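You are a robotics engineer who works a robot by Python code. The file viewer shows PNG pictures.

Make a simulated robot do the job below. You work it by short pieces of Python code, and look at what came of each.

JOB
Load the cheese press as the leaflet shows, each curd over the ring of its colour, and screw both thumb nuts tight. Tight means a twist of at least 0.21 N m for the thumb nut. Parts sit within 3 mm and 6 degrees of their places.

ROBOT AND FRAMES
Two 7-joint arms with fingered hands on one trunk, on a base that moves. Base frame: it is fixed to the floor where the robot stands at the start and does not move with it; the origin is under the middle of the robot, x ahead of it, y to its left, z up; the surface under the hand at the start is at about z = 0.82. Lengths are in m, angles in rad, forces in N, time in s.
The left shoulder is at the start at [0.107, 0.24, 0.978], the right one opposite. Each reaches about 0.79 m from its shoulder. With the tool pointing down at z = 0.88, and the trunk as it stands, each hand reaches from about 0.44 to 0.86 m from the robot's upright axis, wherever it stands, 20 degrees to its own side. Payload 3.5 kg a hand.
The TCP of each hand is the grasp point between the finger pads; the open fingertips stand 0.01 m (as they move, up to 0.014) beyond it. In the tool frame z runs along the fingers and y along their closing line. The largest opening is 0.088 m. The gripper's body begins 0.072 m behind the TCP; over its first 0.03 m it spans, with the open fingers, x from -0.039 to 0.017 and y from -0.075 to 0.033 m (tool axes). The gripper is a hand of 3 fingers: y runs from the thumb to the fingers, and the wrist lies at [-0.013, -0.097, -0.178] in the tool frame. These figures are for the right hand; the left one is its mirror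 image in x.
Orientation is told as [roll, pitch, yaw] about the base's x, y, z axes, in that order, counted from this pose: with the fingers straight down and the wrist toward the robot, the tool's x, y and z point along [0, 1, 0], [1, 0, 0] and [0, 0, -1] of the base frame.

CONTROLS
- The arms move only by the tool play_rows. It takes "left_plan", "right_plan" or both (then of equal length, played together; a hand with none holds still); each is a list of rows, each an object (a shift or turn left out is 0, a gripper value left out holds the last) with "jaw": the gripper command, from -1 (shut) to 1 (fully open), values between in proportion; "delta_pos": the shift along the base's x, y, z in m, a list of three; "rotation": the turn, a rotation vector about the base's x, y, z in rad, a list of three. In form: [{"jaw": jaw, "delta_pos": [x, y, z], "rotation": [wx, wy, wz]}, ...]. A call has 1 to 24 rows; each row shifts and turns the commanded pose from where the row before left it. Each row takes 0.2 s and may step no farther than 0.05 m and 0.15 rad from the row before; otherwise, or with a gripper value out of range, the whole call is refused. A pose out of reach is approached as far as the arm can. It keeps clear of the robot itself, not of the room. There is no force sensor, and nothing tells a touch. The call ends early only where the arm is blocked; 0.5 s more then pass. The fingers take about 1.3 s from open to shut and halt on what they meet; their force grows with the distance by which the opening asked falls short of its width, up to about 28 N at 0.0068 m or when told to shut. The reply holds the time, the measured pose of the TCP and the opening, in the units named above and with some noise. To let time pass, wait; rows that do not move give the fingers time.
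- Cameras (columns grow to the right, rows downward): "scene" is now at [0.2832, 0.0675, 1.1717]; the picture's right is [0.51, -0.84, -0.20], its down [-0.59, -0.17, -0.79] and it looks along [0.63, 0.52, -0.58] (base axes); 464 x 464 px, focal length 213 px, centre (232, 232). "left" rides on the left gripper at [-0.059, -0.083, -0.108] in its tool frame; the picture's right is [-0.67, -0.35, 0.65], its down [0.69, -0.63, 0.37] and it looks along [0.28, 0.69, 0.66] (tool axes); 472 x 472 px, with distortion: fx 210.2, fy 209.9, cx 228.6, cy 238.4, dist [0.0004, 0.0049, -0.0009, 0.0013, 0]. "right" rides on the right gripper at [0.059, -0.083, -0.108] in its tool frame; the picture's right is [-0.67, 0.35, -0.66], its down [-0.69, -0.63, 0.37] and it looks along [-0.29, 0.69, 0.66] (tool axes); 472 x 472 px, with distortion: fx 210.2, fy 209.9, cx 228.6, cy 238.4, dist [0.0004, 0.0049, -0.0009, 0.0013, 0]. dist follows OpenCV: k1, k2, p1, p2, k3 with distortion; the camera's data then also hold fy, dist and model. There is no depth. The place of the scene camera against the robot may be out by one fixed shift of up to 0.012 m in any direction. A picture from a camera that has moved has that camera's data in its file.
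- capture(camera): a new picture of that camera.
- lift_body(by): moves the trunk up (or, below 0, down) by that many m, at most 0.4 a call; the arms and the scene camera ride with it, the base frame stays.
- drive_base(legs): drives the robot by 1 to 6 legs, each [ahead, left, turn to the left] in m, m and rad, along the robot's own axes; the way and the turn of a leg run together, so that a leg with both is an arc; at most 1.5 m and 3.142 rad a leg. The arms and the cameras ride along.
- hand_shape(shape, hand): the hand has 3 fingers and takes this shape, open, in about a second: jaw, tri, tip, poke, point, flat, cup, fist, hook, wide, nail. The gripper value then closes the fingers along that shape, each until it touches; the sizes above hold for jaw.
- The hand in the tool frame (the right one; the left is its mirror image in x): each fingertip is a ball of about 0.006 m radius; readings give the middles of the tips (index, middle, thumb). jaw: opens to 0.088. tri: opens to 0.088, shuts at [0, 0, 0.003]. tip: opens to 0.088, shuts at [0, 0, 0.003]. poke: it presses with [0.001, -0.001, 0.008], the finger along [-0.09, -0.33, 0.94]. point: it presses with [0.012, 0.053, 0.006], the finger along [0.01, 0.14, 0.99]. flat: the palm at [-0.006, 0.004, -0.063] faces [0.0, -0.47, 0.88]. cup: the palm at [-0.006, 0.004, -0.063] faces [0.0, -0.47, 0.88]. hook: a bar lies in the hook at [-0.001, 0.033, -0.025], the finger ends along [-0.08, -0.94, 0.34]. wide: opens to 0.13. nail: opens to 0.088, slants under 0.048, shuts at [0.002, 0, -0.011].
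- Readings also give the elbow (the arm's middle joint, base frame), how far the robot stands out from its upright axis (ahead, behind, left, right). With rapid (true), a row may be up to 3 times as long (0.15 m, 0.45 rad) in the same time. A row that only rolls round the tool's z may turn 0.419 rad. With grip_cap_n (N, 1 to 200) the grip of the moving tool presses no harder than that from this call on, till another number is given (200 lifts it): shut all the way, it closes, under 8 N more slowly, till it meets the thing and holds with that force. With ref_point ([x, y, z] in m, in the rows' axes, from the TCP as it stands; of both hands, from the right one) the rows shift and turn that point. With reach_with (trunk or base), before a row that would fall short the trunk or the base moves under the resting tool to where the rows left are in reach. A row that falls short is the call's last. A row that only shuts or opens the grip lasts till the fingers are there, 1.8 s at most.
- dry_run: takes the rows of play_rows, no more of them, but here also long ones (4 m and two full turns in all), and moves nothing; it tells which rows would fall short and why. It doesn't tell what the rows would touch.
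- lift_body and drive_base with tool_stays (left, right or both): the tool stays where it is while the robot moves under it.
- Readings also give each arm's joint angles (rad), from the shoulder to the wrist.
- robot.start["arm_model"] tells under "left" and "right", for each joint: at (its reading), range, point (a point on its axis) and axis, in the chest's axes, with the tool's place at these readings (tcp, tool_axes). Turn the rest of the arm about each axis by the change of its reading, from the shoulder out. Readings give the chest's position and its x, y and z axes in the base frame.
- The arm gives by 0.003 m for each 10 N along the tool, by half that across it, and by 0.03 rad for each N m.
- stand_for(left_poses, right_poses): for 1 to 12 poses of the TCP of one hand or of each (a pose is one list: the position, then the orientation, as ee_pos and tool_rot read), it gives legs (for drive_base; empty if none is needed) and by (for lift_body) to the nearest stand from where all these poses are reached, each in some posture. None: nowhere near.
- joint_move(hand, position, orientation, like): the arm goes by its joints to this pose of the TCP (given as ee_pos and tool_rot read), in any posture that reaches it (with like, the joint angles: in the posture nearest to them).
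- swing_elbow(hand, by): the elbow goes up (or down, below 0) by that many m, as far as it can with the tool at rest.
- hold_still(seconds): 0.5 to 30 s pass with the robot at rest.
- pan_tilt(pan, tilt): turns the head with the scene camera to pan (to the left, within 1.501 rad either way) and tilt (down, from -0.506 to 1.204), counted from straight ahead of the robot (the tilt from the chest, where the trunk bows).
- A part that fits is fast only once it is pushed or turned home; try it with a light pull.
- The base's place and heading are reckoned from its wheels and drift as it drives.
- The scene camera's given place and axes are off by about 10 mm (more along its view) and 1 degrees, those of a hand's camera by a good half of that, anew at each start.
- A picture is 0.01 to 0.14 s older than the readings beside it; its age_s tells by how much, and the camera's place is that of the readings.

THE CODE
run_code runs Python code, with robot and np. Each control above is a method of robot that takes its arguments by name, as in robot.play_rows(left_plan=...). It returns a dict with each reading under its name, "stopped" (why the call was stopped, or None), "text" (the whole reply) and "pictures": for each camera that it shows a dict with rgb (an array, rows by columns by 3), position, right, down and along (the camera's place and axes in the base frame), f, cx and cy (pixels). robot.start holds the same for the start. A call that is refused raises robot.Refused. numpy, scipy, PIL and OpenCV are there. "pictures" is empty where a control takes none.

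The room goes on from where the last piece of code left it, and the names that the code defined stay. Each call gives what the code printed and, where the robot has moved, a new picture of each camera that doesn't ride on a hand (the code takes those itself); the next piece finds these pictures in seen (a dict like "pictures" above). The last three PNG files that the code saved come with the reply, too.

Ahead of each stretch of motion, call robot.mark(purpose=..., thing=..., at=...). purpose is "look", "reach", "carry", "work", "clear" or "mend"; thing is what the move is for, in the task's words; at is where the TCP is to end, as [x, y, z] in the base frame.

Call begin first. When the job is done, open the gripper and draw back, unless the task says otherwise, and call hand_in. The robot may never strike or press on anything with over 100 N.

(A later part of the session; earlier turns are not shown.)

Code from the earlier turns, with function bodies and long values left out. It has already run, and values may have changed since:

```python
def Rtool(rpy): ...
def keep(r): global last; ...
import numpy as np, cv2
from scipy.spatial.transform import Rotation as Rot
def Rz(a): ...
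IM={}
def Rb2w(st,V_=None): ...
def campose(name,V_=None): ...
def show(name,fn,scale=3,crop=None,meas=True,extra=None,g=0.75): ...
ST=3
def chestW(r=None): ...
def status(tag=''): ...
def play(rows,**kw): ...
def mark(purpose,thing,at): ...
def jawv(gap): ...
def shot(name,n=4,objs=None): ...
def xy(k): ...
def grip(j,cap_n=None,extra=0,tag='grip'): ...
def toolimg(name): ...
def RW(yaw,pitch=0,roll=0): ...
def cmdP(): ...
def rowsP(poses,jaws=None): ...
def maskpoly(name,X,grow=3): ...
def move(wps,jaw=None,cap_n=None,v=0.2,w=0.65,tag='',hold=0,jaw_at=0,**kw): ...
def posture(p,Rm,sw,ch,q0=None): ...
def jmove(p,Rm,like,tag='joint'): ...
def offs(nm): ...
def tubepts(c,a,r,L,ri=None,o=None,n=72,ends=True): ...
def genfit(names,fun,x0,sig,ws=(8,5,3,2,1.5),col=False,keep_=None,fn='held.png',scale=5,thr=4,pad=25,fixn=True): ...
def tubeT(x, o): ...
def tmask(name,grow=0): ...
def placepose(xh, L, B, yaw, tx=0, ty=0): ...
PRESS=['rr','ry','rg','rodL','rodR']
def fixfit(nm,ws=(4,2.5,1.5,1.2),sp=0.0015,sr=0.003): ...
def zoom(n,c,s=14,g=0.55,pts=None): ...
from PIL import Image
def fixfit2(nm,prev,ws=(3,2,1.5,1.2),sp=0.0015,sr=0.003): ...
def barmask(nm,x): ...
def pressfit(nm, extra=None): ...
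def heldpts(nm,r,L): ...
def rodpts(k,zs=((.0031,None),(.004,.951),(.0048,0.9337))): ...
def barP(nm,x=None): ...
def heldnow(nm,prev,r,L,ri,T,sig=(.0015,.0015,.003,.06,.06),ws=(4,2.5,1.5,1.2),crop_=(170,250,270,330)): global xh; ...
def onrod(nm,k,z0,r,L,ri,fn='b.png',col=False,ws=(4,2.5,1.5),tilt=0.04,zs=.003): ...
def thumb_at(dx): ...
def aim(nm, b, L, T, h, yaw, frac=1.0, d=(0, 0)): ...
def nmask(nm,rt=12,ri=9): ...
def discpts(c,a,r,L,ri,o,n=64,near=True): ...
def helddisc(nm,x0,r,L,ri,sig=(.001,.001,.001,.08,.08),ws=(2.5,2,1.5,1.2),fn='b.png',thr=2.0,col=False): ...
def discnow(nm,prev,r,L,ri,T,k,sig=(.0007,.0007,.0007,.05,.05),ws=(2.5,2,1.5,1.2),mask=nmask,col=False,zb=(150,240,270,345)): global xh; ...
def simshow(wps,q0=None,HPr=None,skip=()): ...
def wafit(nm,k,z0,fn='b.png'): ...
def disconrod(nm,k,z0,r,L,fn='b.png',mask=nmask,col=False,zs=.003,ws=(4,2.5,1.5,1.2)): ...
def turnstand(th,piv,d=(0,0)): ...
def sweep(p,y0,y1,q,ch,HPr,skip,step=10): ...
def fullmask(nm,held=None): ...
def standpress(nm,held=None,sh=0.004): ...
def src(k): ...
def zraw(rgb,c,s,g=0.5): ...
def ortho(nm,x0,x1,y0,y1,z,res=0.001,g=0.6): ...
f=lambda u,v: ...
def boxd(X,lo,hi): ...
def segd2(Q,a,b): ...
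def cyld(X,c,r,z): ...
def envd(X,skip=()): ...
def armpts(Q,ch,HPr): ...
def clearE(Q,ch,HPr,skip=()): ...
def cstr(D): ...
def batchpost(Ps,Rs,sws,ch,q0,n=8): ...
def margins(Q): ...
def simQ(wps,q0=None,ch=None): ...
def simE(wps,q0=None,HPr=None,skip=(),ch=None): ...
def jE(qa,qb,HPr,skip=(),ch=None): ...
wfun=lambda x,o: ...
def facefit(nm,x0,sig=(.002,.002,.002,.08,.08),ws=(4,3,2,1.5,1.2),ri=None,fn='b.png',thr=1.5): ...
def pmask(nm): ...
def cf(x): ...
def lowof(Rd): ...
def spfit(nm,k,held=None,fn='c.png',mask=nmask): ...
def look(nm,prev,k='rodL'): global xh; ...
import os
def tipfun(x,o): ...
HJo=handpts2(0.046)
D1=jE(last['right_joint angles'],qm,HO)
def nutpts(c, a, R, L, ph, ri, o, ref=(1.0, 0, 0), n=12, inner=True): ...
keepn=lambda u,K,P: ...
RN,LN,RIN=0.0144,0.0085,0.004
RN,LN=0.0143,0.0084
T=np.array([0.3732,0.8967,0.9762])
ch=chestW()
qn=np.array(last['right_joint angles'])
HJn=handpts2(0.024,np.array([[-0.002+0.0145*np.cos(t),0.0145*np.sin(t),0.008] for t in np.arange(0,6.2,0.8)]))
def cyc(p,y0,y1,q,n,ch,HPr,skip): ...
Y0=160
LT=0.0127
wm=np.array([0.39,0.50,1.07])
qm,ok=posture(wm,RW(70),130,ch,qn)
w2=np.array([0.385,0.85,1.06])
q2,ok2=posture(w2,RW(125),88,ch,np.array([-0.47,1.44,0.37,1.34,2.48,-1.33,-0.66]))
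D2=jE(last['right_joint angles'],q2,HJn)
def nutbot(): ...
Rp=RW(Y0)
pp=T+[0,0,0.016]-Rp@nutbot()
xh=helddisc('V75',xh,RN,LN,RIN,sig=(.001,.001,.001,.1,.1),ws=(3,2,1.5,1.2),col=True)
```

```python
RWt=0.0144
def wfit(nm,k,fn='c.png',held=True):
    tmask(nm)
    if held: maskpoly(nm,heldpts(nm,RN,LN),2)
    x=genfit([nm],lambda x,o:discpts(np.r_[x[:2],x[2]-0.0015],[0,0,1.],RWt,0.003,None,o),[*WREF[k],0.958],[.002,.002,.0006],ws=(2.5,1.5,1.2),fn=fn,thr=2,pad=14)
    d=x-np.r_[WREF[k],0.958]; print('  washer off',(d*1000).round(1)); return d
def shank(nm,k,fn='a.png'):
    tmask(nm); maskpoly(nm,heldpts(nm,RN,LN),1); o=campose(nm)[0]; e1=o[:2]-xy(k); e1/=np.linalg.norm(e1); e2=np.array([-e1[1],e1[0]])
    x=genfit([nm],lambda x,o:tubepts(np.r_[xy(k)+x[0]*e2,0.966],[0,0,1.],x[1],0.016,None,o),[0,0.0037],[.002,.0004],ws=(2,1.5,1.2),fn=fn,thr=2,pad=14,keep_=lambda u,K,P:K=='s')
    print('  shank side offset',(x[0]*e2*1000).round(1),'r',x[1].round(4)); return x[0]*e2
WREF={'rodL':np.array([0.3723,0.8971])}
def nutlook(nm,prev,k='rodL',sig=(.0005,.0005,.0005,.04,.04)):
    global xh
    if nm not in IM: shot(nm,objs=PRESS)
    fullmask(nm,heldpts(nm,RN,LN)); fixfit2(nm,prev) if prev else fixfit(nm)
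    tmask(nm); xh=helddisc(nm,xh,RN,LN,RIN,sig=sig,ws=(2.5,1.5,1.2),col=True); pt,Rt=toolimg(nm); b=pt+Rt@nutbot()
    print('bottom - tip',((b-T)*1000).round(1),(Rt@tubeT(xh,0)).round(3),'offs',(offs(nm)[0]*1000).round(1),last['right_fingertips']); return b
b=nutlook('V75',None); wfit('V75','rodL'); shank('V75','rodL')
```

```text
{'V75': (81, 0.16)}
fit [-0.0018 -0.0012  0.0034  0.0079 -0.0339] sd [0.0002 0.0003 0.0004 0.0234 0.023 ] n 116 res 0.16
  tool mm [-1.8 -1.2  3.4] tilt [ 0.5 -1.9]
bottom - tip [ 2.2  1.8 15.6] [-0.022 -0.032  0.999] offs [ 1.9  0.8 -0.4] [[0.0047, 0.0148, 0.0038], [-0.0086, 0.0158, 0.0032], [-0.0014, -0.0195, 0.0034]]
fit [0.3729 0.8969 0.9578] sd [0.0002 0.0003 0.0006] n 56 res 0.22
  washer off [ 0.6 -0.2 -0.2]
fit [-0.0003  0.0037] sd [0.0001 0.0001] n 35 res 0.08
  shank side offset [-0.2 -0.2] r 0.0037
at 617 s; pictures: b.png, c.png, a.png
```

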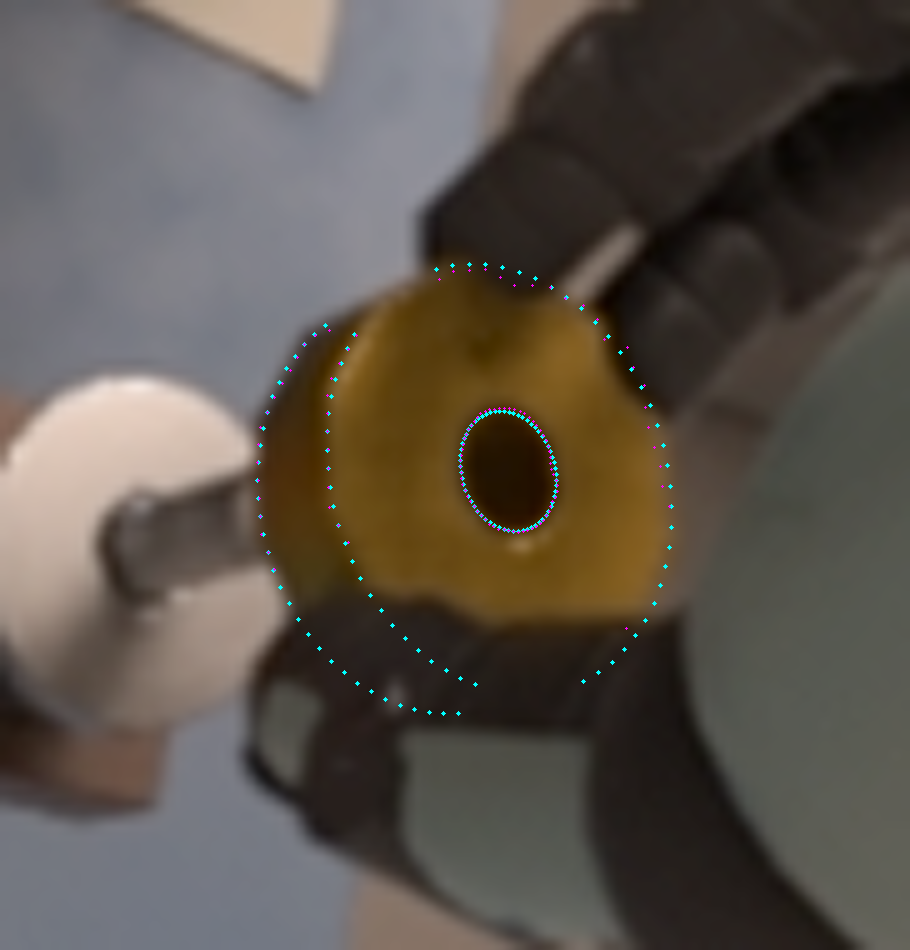

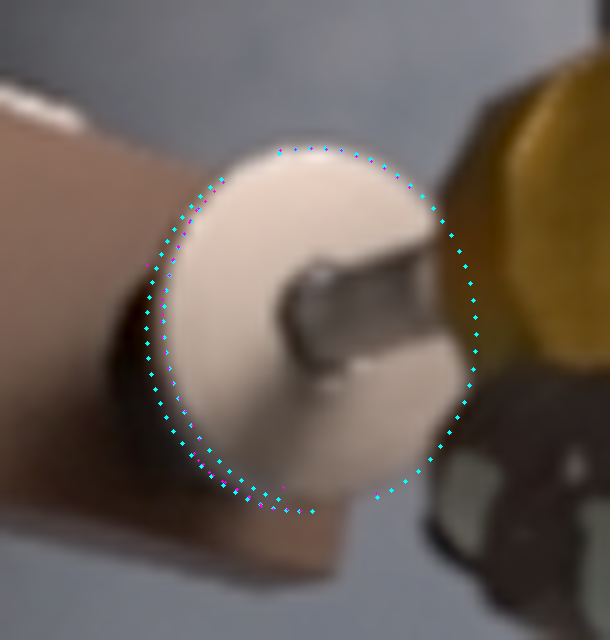

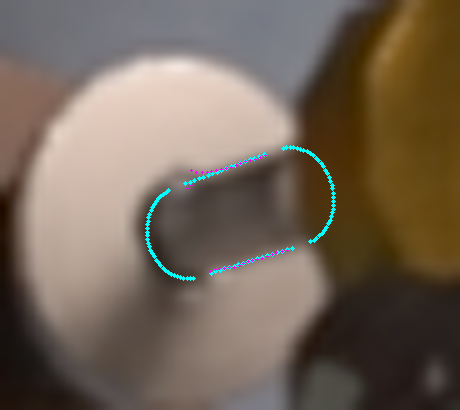

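```python
def nutaim(b,h,yaw,frac=0.5,d=(0,0)):
    p0,R0_=cmdP(); O=b-(p0+R0_@nutbot()); xx=xh.copy(); xx[3:]*=frac; _,Rm=placepose(xx,LN,T,yaw); return T+[d[0],d[1],h]-Rm@nutbot()-O,Rm
p1,R1=nutaim(b,0.003,Y0)
play(rowsP([(p1+[0,0,0.009],R1),(p1+[0,0,0.005],R1),(p1+[0,0,0.002],R1),(p1,R1)])); status('hover')
b=nutlook('V76','V75'); wfit('V76','rodL'); os.remove('b.png')
```

```text
hover t 618.2 tcp [0.3691 0.8935 0.9912] yaw 160.0 err mm [-0.4 -1.  -0.3] mrad [-1.  3.  0.] gap 0.0205 q [ 0.3   1.25 -0.1   0.81  2.57 -2.08 -1.13] sw 106 clr 0.078 
{'V76': (88, 0.16)}
fit [-0.0015 -0.001   0.0035  0.0204 -0.0361] sd [0.0002 0.0003 0.0004 0.0224 0.0229] n 115 res 0.17
  tool mm [-1.5 -1.   3.5] tilt [ 1.2 -2.1]
bottom - tip [-0.3 -0.5  4.5] [-0.023 -0.012  1.   ] offs [1.7 0.6 1.2] [[0.0047, 0.0148, 0.0038], [-0.0086, 0.0158, 0.0032], [0.0, -0.0192, 0.0023]]
fit [0.3725 0.8973 0.9579] sd [0.0002 0.0003 0.0006] n 52 res 0.41
  washer off [ 0.2  0.2 -0.1]
at 618 s; pictures: scene, c.png
```

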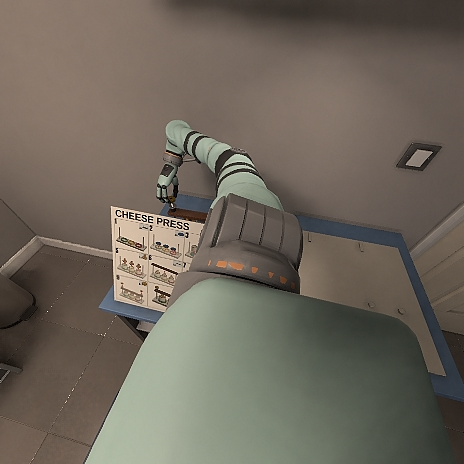

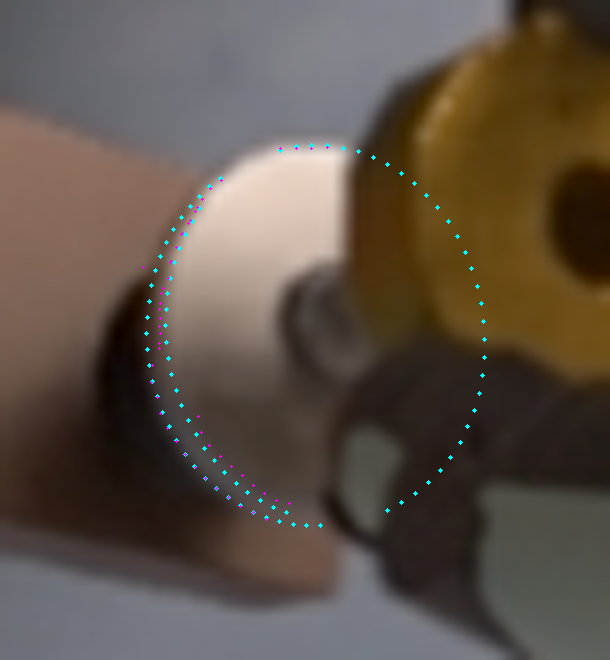

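```python
p0,R0_=cmdP()
play(rowsP([(p0+np.array([0.3,0.4,-h])*1e-3,R0_) for h in (1.5,3.0,4.2,5.2)])); status('on')
b=nutlook('V77','V76',sig=(.0007,.0007,.001,.06,.06))
```

```text
on t 619.0 tcp [0.371  0.8948 0.9866] yaw 159.9 err mm [ 1.2 -0.   0.3] mrad [-1.  5.  2.] gap 0.0205 q [ 0.3   1.24 -0.11  0.8   2.55 -2.08 -1.15] sw 106 clr 0.075 
{'V77': (84, 0.14)}
fit [-0.0015 -0.001   0.0035  0.026  -0.0345] sd [0.0003 0.0004 0.0006 0.0256 0.0259] n 115 res 0.19
  tool mm [-1.5 -1.   3.5] tilt [ 1.5 -2. ]
bottom - tip [-0.4  0.5 -0.6] [-0.027 -0.006  1.   ] offs [1.3 1.3 1.4] [[0.0047, 0.0148, 0.0038], [-0.0086, 0.0158, 0.0032], [0.0, -0.0192, 0.0023]]
at 619 s; pictures: scene, b.png
```

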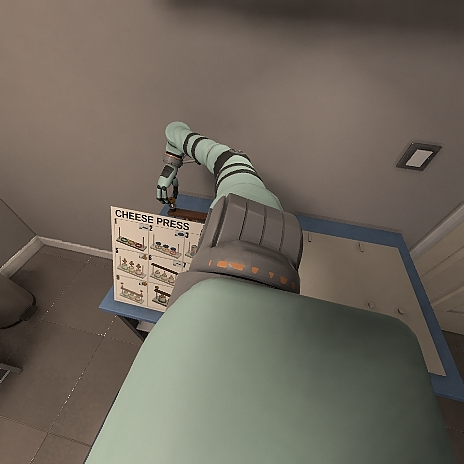

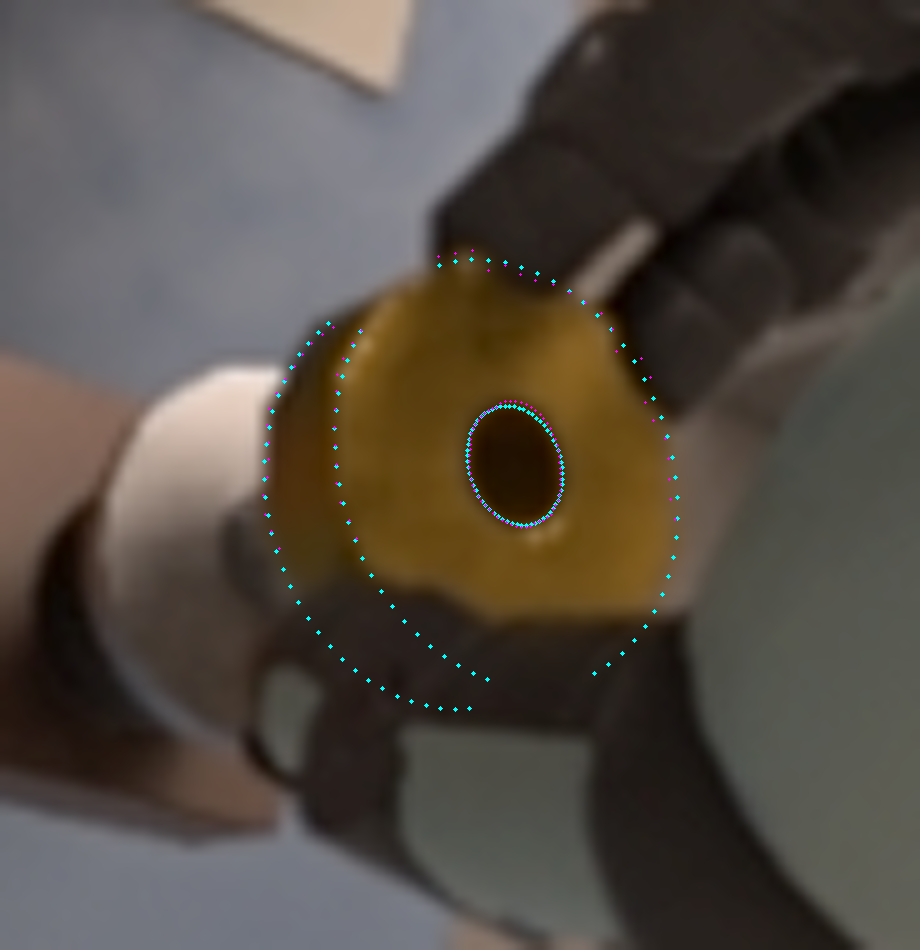

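```python
prev='V77'; NI=78
for i in range(5):
    p0,R0_=cmdP(); dd=np.clip(-(b-T)[:2]*0.5,-0.0004,0.0004)
    play(rowsP([(p0+[*dd,-h*1e-3],R0_) for h in (1,2)])); status('on')
    nm=f'V{NI}'; NI+=1; b=nutlook(nm,prev,sig=(.0007,.0007,.001,.06,.06)); prev=nm
    if offs(nm)[0][2]>0.0021 or abs(xh[2]-0.0035)>0.0007: break
```

```text
on t 619.9 tcp [0.37   0.8945 0.9848] yaw 159.9 err mm [-0.  -0.1  0.5] mrad [-0.  3.  2.] gap 0.0205 q [ 0.31  1.24 -0.11  0.79  2.55 -2.08 -1.15] sw 106 clr 0.074 
{'V78': (84, 0.13)}
fit [-0.0014 -0.001   0.0035  0.0292 -0.0334] sd [0.0003 0.0004 0.0006 0.0258 0.0257] n 115 res 0.18
  tool mm [-1.4 -1.   3.5] tilt [ 1.7 -1.9]
bottom - tip [-0.4  0.4 -3.1] [-0.032 -0.004  0.999] offs [1.  1.5 0.8] [[0.0047, 0.0148, 0.0038], [-0.0086, 0.0158, 0.0032], [0.0, -0.0192, 0.0023]]
on t 620.7 tcp [0.3706 0.8939 0.983 ] yaw 159.9 err mm [ 0.4 -0.5  0.7] mrad [-1.  3.  2.] gap 0.0221 q [ 0.31  1.23 -0.11  0.78  2.54 -2.07 -1.16] sw 106 clr 0.073 
{'V79': (87, 0.15)}
fit [-0.0016 -0.001   0.0033  0.0272 -0.032 ] sd [0.0003 0.0004 0.0006 0.026  0.0243] n 116 res 0.17
  tool mm [-1.6 -1.   3.3] tilt [ 1.6 -1.8]
bottom - tip [-0.1 -0.2 -4.8] [-0.03  -0.005  1.   ] offs [1.1 1.  0.9] [[0.0047, 0.0148, 0.0038], [-0.0086, 0.0158, 0.0032], [0.0, -0.0192, 0.0023]]
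on t 621.3 tcp [0.3699 0.8937 0.9825] yaw 159.9 err mm [-0.5 -0.8  2.2] mrad [-1.  3.  2.] gap 0.0221 q [ 0.31  1.23 -0.11  0.78  2.54 -2.07 -1.16] sw 106 clr 0.072 
{'V80': (89, 0.15)}
fit [-0.0016 -0.001   0.0034  0.0225 -0.0321] sd [0.0003 0.0004 0.0006 0.0262 0.0245] n 117 res 0.15
  tool mm [-1.6 -1.   3.4] tilt [ 1.3 -1.8]
bottom - tip [-0.7  0.1 -6.8] [-0.026 -0.008  1.   ] offs [0.5 1.  0.9] [[0.0047, 0.0148, 0.0038], [-0.0086, 0.0158, 0.0032], [0.0, -0.0192, 0.0023]]
on t 621.9 tcp [0.3706 0.8946 0.9791] yaw 160.0 err mm [-0.1  0.1  0.8] mrad [-1.  3.  0.] gap 0.0221 q [ 0.32  1.23 -0.11  0.77  2.53 -2.07 -1.17] sw 107 clr 0.071 
{'V81': (85, 0.16)}
fit [-0.0016 -0.001   0.0036  0.0344 -0.0268] sd [0.0003 0.0004 0.0006 0.026  0.0236] n 117 res 0.18
  tool mm [-1.6 -1.   3.6] tilt [ 2.  -1.5]
bottom - tip [-0.5  0.8 -8.6] [-0.036  0.003  0.999] offs [0.3 1.9 1.5] [[0.0047, 0.0148, 0.0038], [-0.0086, 0.0158, 0.0032], [0.0, -0.0192, 0.0023]]
on t 622.5 tcp [0.3708 0.894  0.9763] yaw 159.9 err mm [-0.2 -0.2  0. ] mrad [-1.  3.  2.] gap 0.022 q [ 0.32  1.22 -0.11  0.76  2.53 -2.07 -1.18] sw 107 clr 0.071 
{'V82': (91, 0.17)}
fit [-0.0013 -0.0006  0.0034  0.0369 -0.0583] sd [0.0003 0.0004 0.0006 0.0278 0.0236] n 111 res 0.33
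  tool mm [-1.3 -0.6  3.4] tilt [ 2.1 -3.3]
bottom - tip [ -0.5  -0.1 -10.7] [-0.048 -0.029  0.998] offs [0.3 1.3 1.1] [[0.0047, 0.0148, 0.0038], [-0.0086, 0.0158, 0.0032], [0.0, -0.0192, 0.0023]]
at 622 s; pictures: scene, b.png
```

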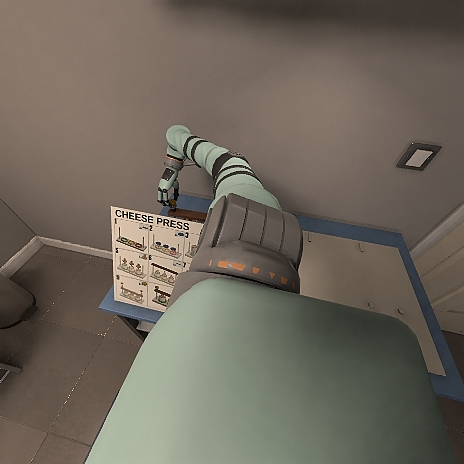

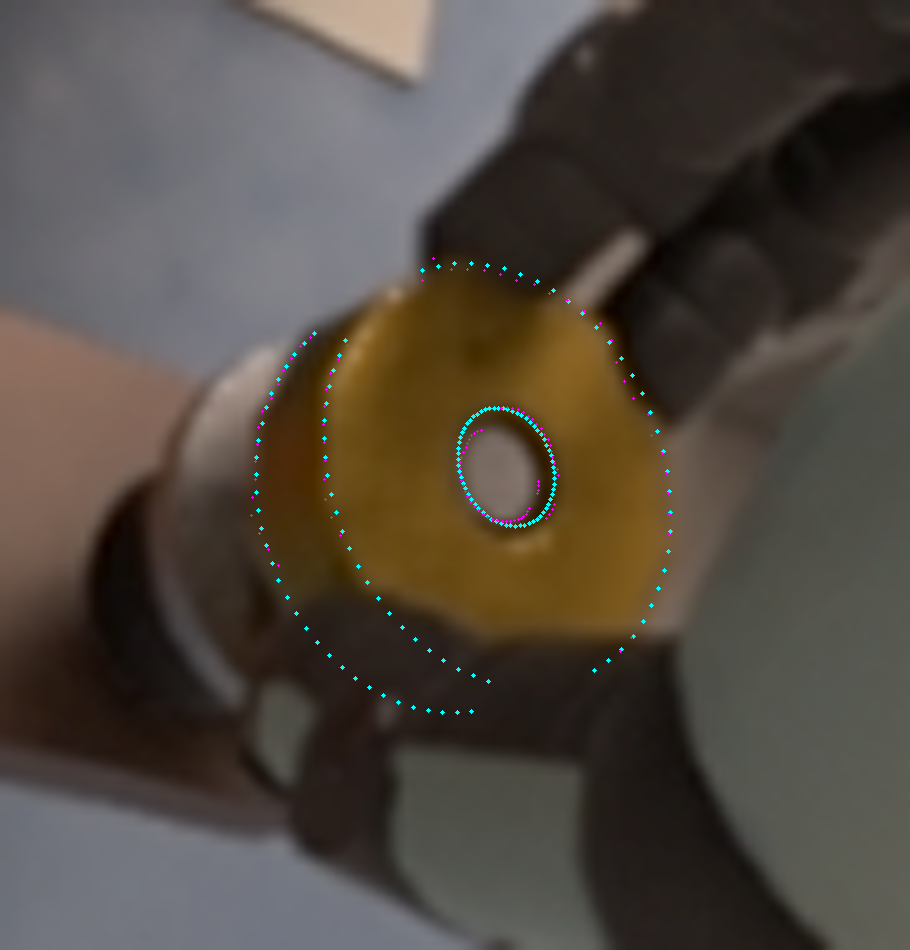

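```python
for i in range(6):
    p0,R0_=cmdP(); dd=np.clip(-(b-T)[:2]*0.4,-0.0003,0.0003)
    play(rowsP([(p0+[*dd,-h*1e-3],R0_) for h in (0.8,1.6)])); status('on')
    nm=f'V{NI}'; NI+=1; shot(nm,objs=PRESS); RIN=None; b=nutlook(nm,prev,sig=(.0005,.0005,.0008,.04,.04)); RIN=0.004; prev=nm
    if offs(nm)[0][2]>0.0022 or abs(xh[2]-0.0035)>0.0008: break
```

```text
on t 622.9 tcp [0.3708 0.8937 0.9762] yaw 159.9 err mm [-0.4 -0.4  1.5] mrad [-3.  3.  2.] gap 0.022 q [ 0.32  1.22 -0.11  0.76  2.53 -2.07 -1.18] sw 107 clr 0.071 
{'V83': (92, 0.16)}
fit [-0.0015 -0.0007  0.0035  0.036  -0.0556] sd [0.0002 0.0003 0.0004 0.0229 0.0186] n 53 res 0.19
  tool mm [-1.5 -0.7  3.5] tilt [ 2.1 -3.2]
bottom - tip [ -0.5  -0.1 -10.9] [-0.047 -0.028  0.999] offs [0.  1.1 2.7] [[0.0047, 0.0148, 0.0038], [-0.0086, 0.0158, 0.0032], [0.0, -0.0192, 0.0023]]
at 623 s; pictures: scene, b.png
```

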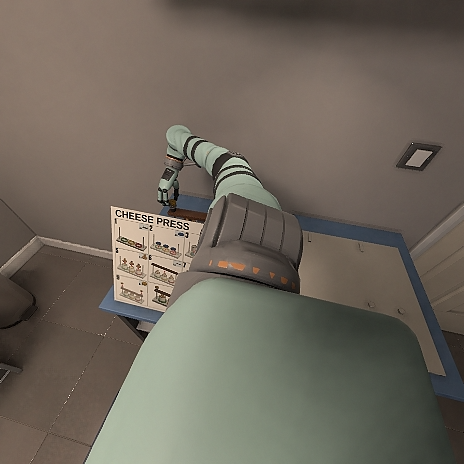

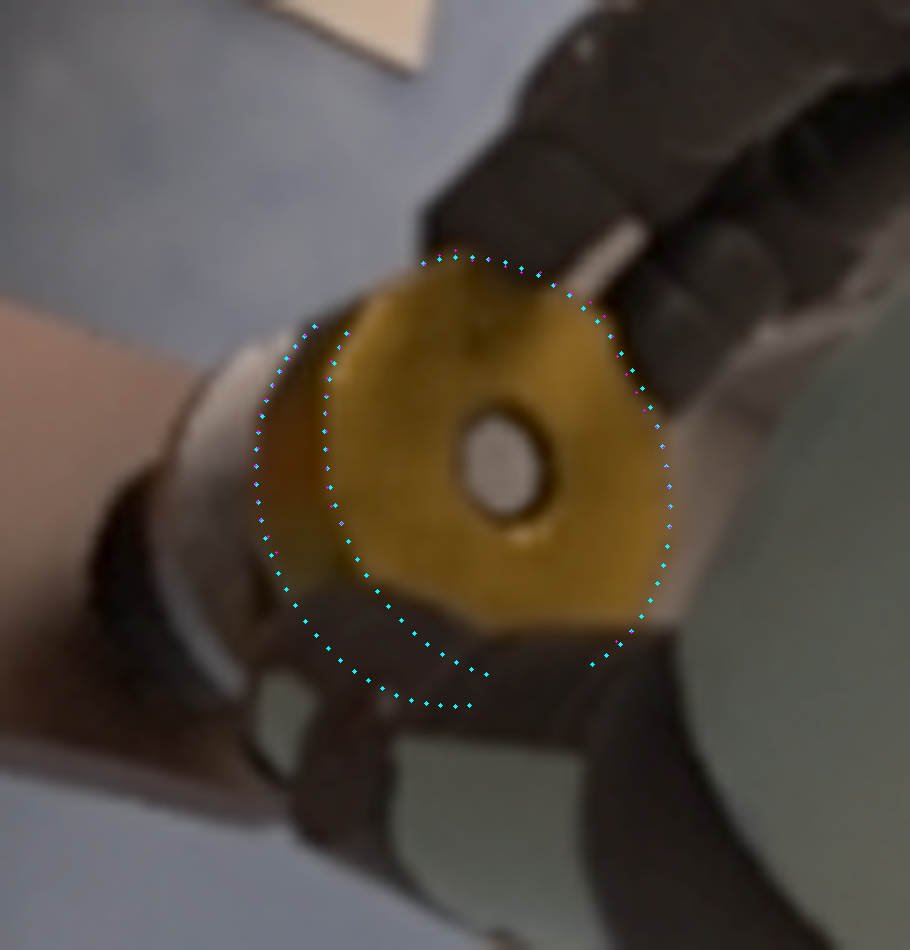

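```python
AX={'rodL':T[:2]+[-0.0003,0.0]}
def offm(yaw): return np.array([-0.25,0.95])*1e-3+Rz(np.radians(yaw))[:2,:2]@np.array([-1.35,-0.55])*1e-3
def ncmd(k,yaw,z,c,Rm=None,om=offm):
    Rm=RW(yaw) if Rm is None else Rm; return np.r_[AX[k]-(Rm@c)[:2]-om(yaw),z],Rm
p0,R0_=cmdP(); cN=nutbot()*0.5+xh[:3]*0.5; print(p0,ncmd('rodL',Y0,p0[2],cN,R0_)[0])
mark('work','thumb nut',p0)
ys=np.linspace(Y0,80,11)[1:]
ps=[ncmd('rodL',y,p0[2]-0.0004*(Y0-y)/80,cN,Rz(np.radians(y-Y0))@R0_) for y in ys]
play(rowsP(ps)); status('turned')
nm=f'V{NI}'; NI+=1; shot(nm,objs=PRESS); RIN=None; b=nutlook(nm,None,sig=(.0007,.0007,.001,.05,.05)); RIN=0.004; prev=nm
```

```text
[0.3712 0.8942 0.9747] [0.3704 0.8945 0.9747]
turned t 625.4 tcp [0.3705 0.8977 0.9749] yaw 80.0 err mm [-1.  -0.6  0.6] mrad [-1.  3. -0.] gap 0.0227 q [-0.47  1.57 -0.01  1.57  1.8  -0.51  0.08] sw 69 clr 0.069 
{'V84': (95, 0.14)}
fit [-0.0016 -0.0011  0.0036  0.0411 -0.0031] sd [0.0003 0.0004 0.0006 0.0214 0.0199] n 56 res 0.25
  tool mm [-1.6 -1.1  3.6] tilt [ 2.4 -0.2]
bottom - tip [ -0.1  -0.3 -12.8] [0.021 0.032 0.999] offs [ 0.5 -0.3  1.2] [[0.0052, 0.014, 0.0039], [-0.0089, 0.0156, 0.0023], [0.0, -0.0199, 0.0022]]
at 625 s; pictures: scene, b.png
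```

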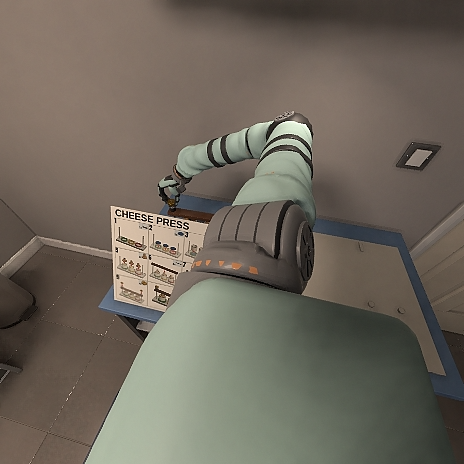

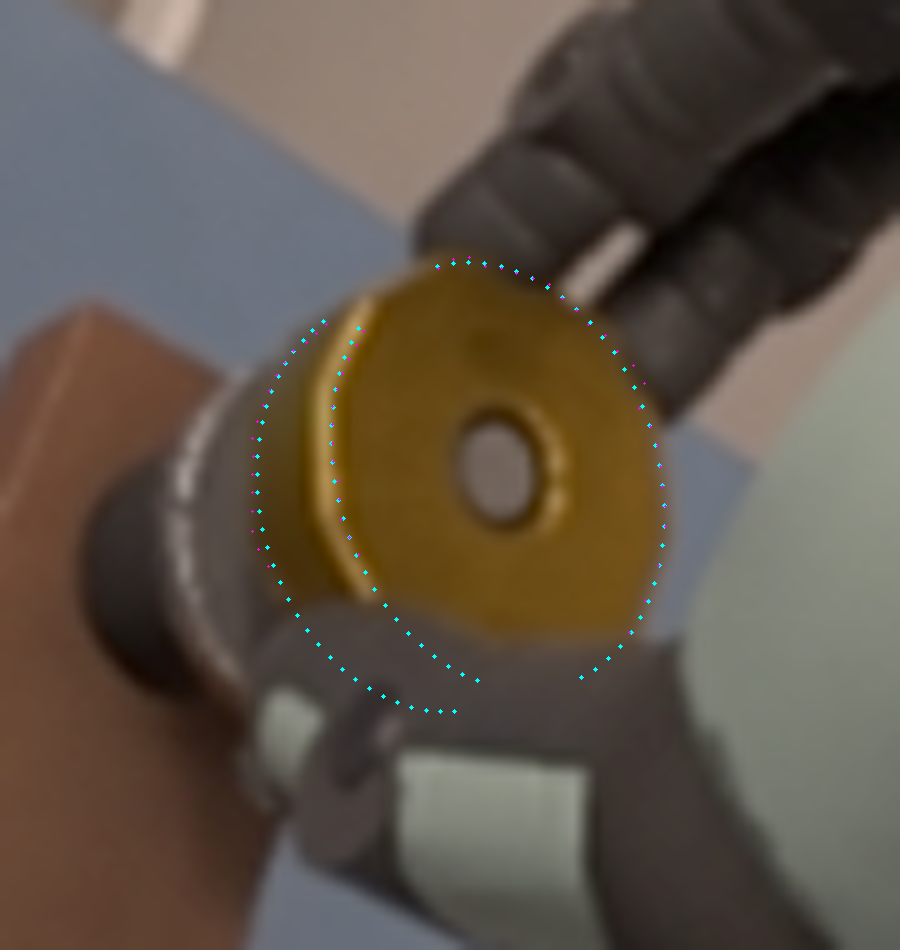

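```python
z0=cmdP()[0][2]; Rb=R0_.copy()
ys=np.linspace(80,2,11)[1:]
ps=[ncmd('rodL',y,z0-0.0007*(80-y)/80,cN,Rz(np.radians(y-Y0))@Rb) for y in ys]
Q=simQ(ps); D,sw=clearE(Q,chestW(),HJn,('rodL',)); print(cstr(D)); assert D['leaf'].min()>0.02
play(rowsP(ps)); status('turned')
nm=f'V{NI}'; NI+=1; shot(nm,objs=PRESS); RIN=None; b=nutlook(nm,None,sig=(.0007,.0007,.001,.05,.05)); RIN=0.004; prev=nm
Image.fromarray(np.hstack([zoom(n_,(208,280,236,308),14,0.6) for n_ in ('V83','V84',nm)])).save('a.png')
```

```text
leaf 0.030 press 0.028
turned t 627.8 tcp [0.3735 0.8972 0.9762] yaw 1.8 err mm [-1.8 -0.8  2.6] mrad [-7.  2.  2.] gap 0.0218 q [-0.03  1.4  -0.22  1.73  1.22 -1.73  2.35] sw 87 clr 0.054 
{'V85': (149, 0.15)}
fit [-0.0014 -0.0012  0.0037  0.0506 -0.0274] sd [0.0003 0.0004 0.0005 0.0245 0.0239] n 56 res 0.36
  tool mm [-1.4 -1.2  3.7] tilt [ 2.9 -1.6]
bottom - tip [ -0.4  -0.5 -12.4] [0.04  0.008 0.999] offs [-0.9 -0.4  2.5] [[0.0052, 0.014, 0.0039], [-0.0089, 0.0156, 0.0023], [0.0, -0.0199, 0.0022]]
at 628 s; pictures: scene, b.png, a.png
```

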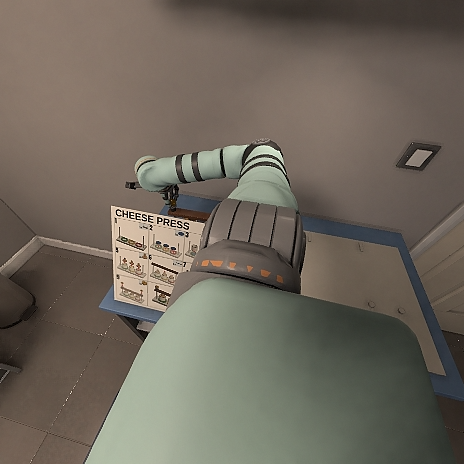

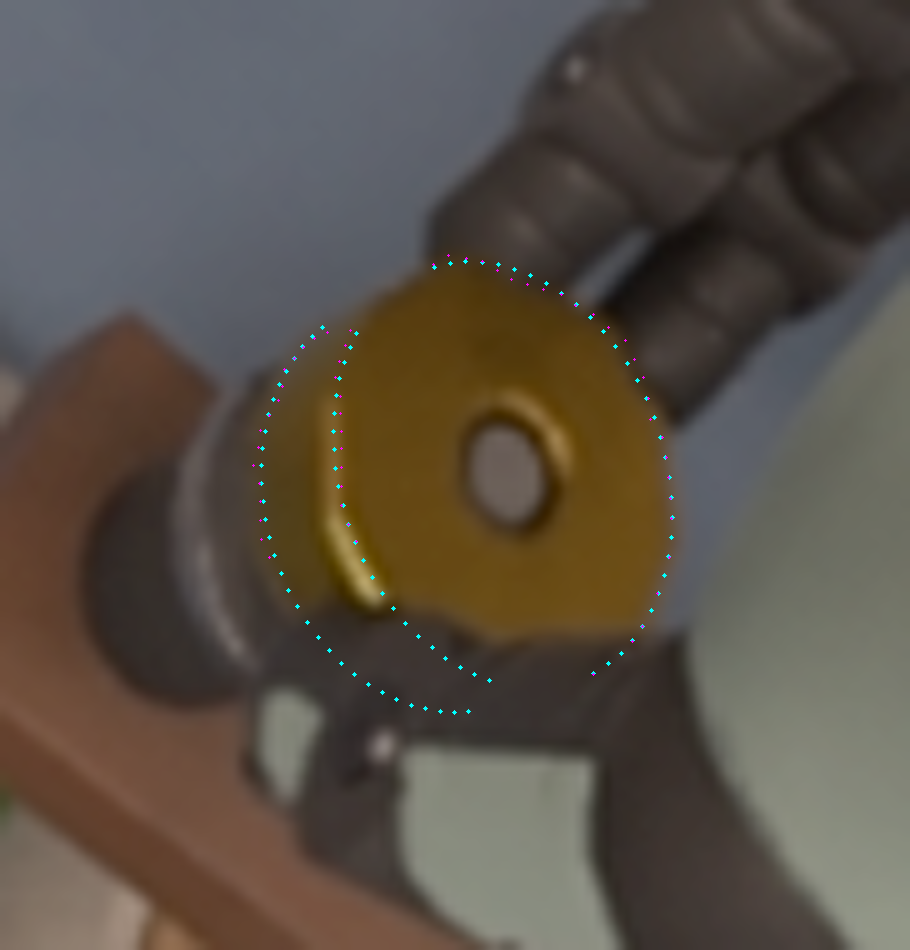

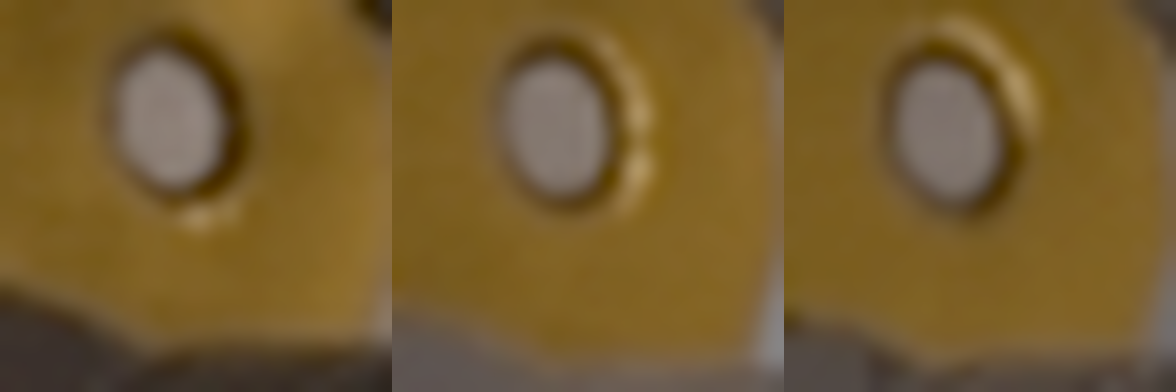

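```python
code='''
def yawerr():
    Ra=Rb2w(ST)@Rtool(last['right_tool_rot']); return 1000*Rot.from_matrix(Ra@cmdP()[1].T).as_rotvec()[2]   # + = the hand lags a clockwise turn
def tipfit(nm,h0,fn=None):
    pt,Rt=toolimg(nm); top=pt+Rt@xh[:3]+[0,0,LN/2]; IM[nm]['mask']=None; an=np.linspace(0,2*np.pi,33)[:-1]
    f=lambda x,o:(top+np.c_[x[1]+x[3]*np.cos(an),x[2]+x[3]*np.sin(an),x[0]+0*an],np.c_[-np.sin(an),np.cos(an),0*an],np.array(['t']*len(an)))
    x=genfit([nm],f,[h0,0,0,0.003],[.002,.00005,.00005,.0003],ws=(2,1.5,1.0),fn=fn,thr=2,col=True,pad=10); print('  tip over nut top mm %.2f'%(x[0]*1000)); return x[0]
def back(k,y0,y1,z,c,gap=0.040,step=16):
    grip(jawv(gap),tag='open') if False else play([dict(jaw=float(jawv(gap)))])
    n=int(np.ceil(abs(y1-y0)/step)); f=np.arange(1,n+1)/n; f=0.5*f+0.5*(f*f*(3-2*f)); z0=cmdP()[0][2]
    ps=[ncmd(k,y0+(y1-y0)*a,z0+(z-z0)*a,c) for a in f]; Q=simQ(ps); D,sw=clearE(Q,chestW(),HJo,(k,)); assert min(D['leaf'].min(),D['wall'].min())>0.018,cstr(D)
    play(rowsP(ps),rapid=True)
def turn(k,y0,y1,dz,c,step=8.5):
    n=int(np.ceil(abs(y1-y0)/step)); z0=cmdP()[0][2]; ps=[ncmd(k,y0+(y1-y0)*a,z0-dz*a,c) for a in np.arange(1,n+1)/n]
    Q=simQ(ps); D,sw=clearE(Q,chestW(),HJn,(k,)); assert min(D['leaf'].min(),D['wall'].min())>0.018,cstr(D); play(rowsP(ps))
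def nutcheck(k,h0,fn=None):
    global NI,RIN
    nm=f'W{NI}'; NI+=1; shot(nm,objs=PRESS); RIN=None; b=nutlook(nm,None,sig=(.0008,.0008,.001,.03,.03)); RIN=0.004; return nm,b,tipfit(nm,h0,fn)
'''
exec(code); open('lib33.py','w').write(code)
h=tipfit('V85',0,'a.png')
cN=np.array([-0.0015,-0.001,0.0035]); zc_=0.9748
back('rodL',2,Y0,zc_,cN); status('back')
grip(-1,8)
turn('rodL',Y0,2,0.0012,cN); status('turned'); print('lag',yawerr())
nm,b,h=nutcheck('rodL',h+0.0005,'c.png')
```

```text
fit [-0.0007 -0.     -0.      0.0031] sd [0.0001 0.     0.     0.0001] n 32 res 0.17
  tip over nut top mm -0.73
back t 631.9 tcp [0.3703 0.8947 0.9759] yaw 160.1 err mm [0.  0.  1.1] mrad [ 1.  1. -2.] gap 0.04 q [ 0.29  1.25 -0.13  0.8   2.55 -2.02 -1.2 ] sw 104 clr 0.071 
grip t 633.2 tcp [0.3704 0.8945 0.9757] yaw 159.9 err mm [ 0.2 -0.1  0.9] mrad [3. 1. 2.] gap 0.0224 q [ 0.29  1.25 -0.14  0.81  2.55 -2.01 -1.2 ] sw 104 clr 0.071 
   tips [[0.0071, 0.0154, 0.0045], [-0.0092, 0.0161, 0.0023], [0.0003, -0.0203, 0.0013]]
turned t 637.5 tcp [0.3752 0.8991 0.9738] yaw 1.8 err mm [-0.2  1.2  0.2] mrad [ 0. -3.  3.] gap 0.0215 q [ 0.01  1.42 -0.29  1.7   1.25 -1.71  2.35] sw 85 clr 0.055 
lag -2.643639283107543
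{'W86': (150, 0.39)}
fit [-0.0025 -0.001   0.0028  0.0543 -0.0442] sd [0.0003 0.0005 0.0007 0.0204 0.0218] n 47 res 0.45
  tool mm [-2.5 -1.   2.8] tilt [ 3.1 -2.5]
bottom - tip [ -0.5   0.2 -11.8] [0.052 0.048 0.998] offs [-1.4  1.9  2. ] [[0.0052, 0.0145, 0.0035], [-0.0099, 0.0146, 0.0028], [0.0003, -0.0203, 0.0013]]
fit [-0.0002 -0.     -0.      0.0029] sd [0.0002 0.     0.     0.0001] n 32 res 0.31
  tip over nut top mm -0.19
at 638 s; pictures: scene, a.png, b.png, c.png
```

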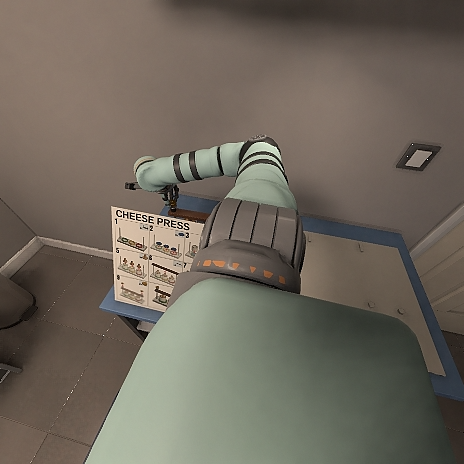

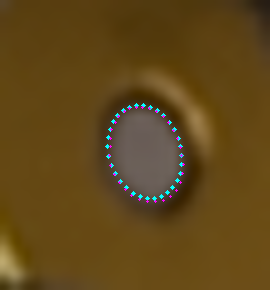

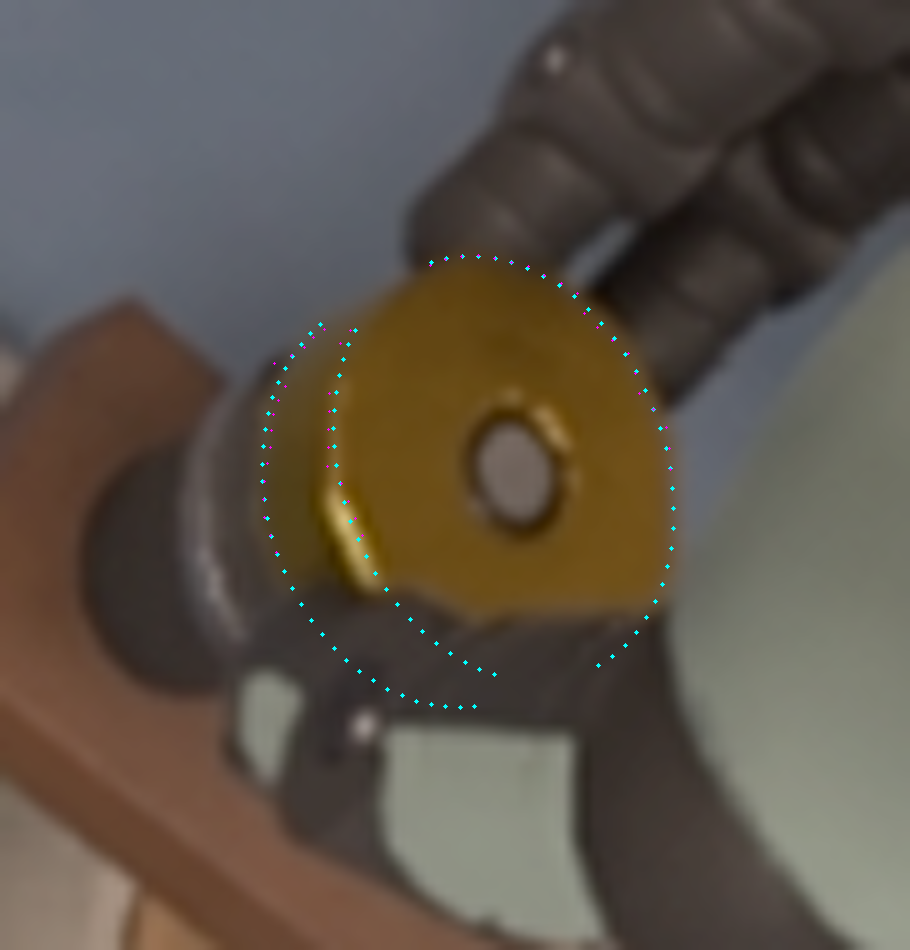

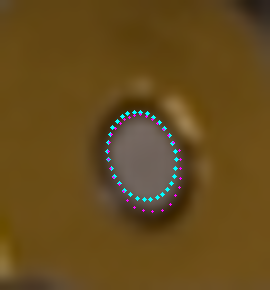

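```python
A_=ortho('V85',0.25,0.65,0.45,1.05,0.821,res=0.0006); B_=ortho('W86',0.25,0.65,0.45,1.05,0.821,res=0.0006)
Image.fromarray(np.dstack([A_[...,0],B_[...,1],B_[...,2]])).save('a.png')
show('W86','b.png',scale=4,crop=(60,255,340,471))
```

```text
at 638 s; pictures: a.png, b.png
```

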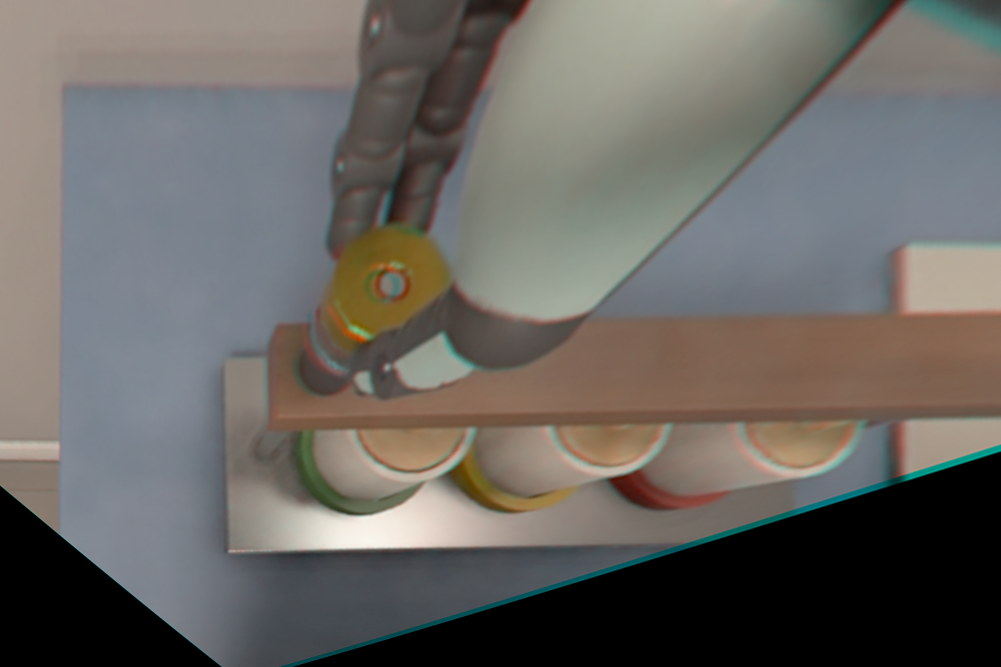

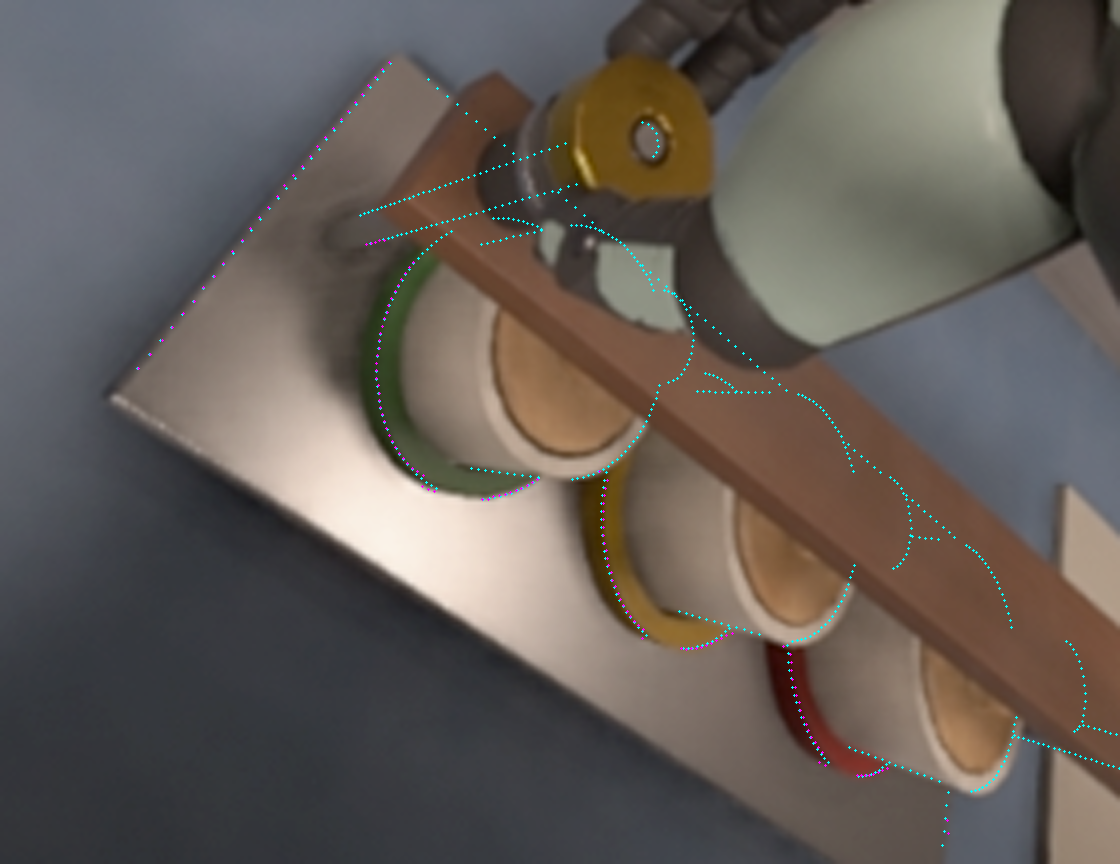

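```python
code='''
def skew():
    t=np.array(last['right_fingertips']); return 1000*((t[0,0]+t[1,0])/2-t[2,0])
def nutcheck(k,h0,ref,fn=None):
    global NI,RIN
    nm=f'W{NI}'; NI+=1; shot(nm,objs=PRESS); RIN=None
    import io,contextlib
    with contextlib.redirect_stdout(io.StringIO()):
        b=nutlook(nm,ref,k,sig=(.0008,.0008,.001,.02,.02)); h=tipfit(nm,h0,fn)
    RIN=0.004; print(nm,'t',last['time_s'],'tip %.2f'%(h*1000),'bottom-tip',((b-T)*1000).round(1),'c',(xh[:3]*1000).round(1),'offs',(offs(nm)[0]*1000).round(1),'lag %.1f'%yawerr(),'img lag %.1f'%(1000*offs(nm)[1][2]),'skew %.1f'%skew(),'gap',last['right_finger_gap']); return nm,b,h
'''
exec(code); open('lib34.py','w').write(code)
zr=0.9740; xh[3:]=0; NMS=['V85','W86']
for i in range(4):
    back('rodL',2,Y0,zr,cN); play([dict(jaw=-1.0)],grip_cap_n=8); turn('rodL',Y0,2,0.0006,cN); zr-=0.00055
    h0=h; nm,b,h=nutcheck('rodL',h+0.0005,'V85'); NMS.append(nm)
    if yawerr()>3 or h-h0<0.0002: break
Image.fromarray(np.hstack([zoom(n_,(208,275,240,310),7,0.6) for n_ in NMS[-6:]])).save('a.png')
```

```text
W87 t 647.0 tip 0.01 bottom-tip [  0.6  -0.6 -13.9] c [-2.9 -1.   2.6] offs [-0.7  1.   0. ] lag 0.4 img lag 0.4 skew -2.3 gap 0.0213
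W88 t 657.0 tip 0.57 bottom-tip [  0.2  -0.4 -14.2] c [-1.5 -0.8  3. ] offs [-1.  -0.   0.7] lag -4.6 img lag -4.1 skew -2.4 gap 0.0211
W89 t 667.0 tip 1.71 bottom-tip [ -0.5  -0.2 -13.5] c [-2.4 -1.5  3. ] offs [-1.2  1.   1.9] lag -6.6 img lag -7.1 skew -1.2 gap 0.0185
W90 t 676.8 tip 2.30 bottom-tip [ -1.    0.1 -13.5] c [-2.2 -1.6  2.8] offs [-1.5  1.   2.3] lag -2.7 img lag -2.1 skew -4.2 gap 0.0232
at 677 s; pictures: scene, b.png, a.png
```

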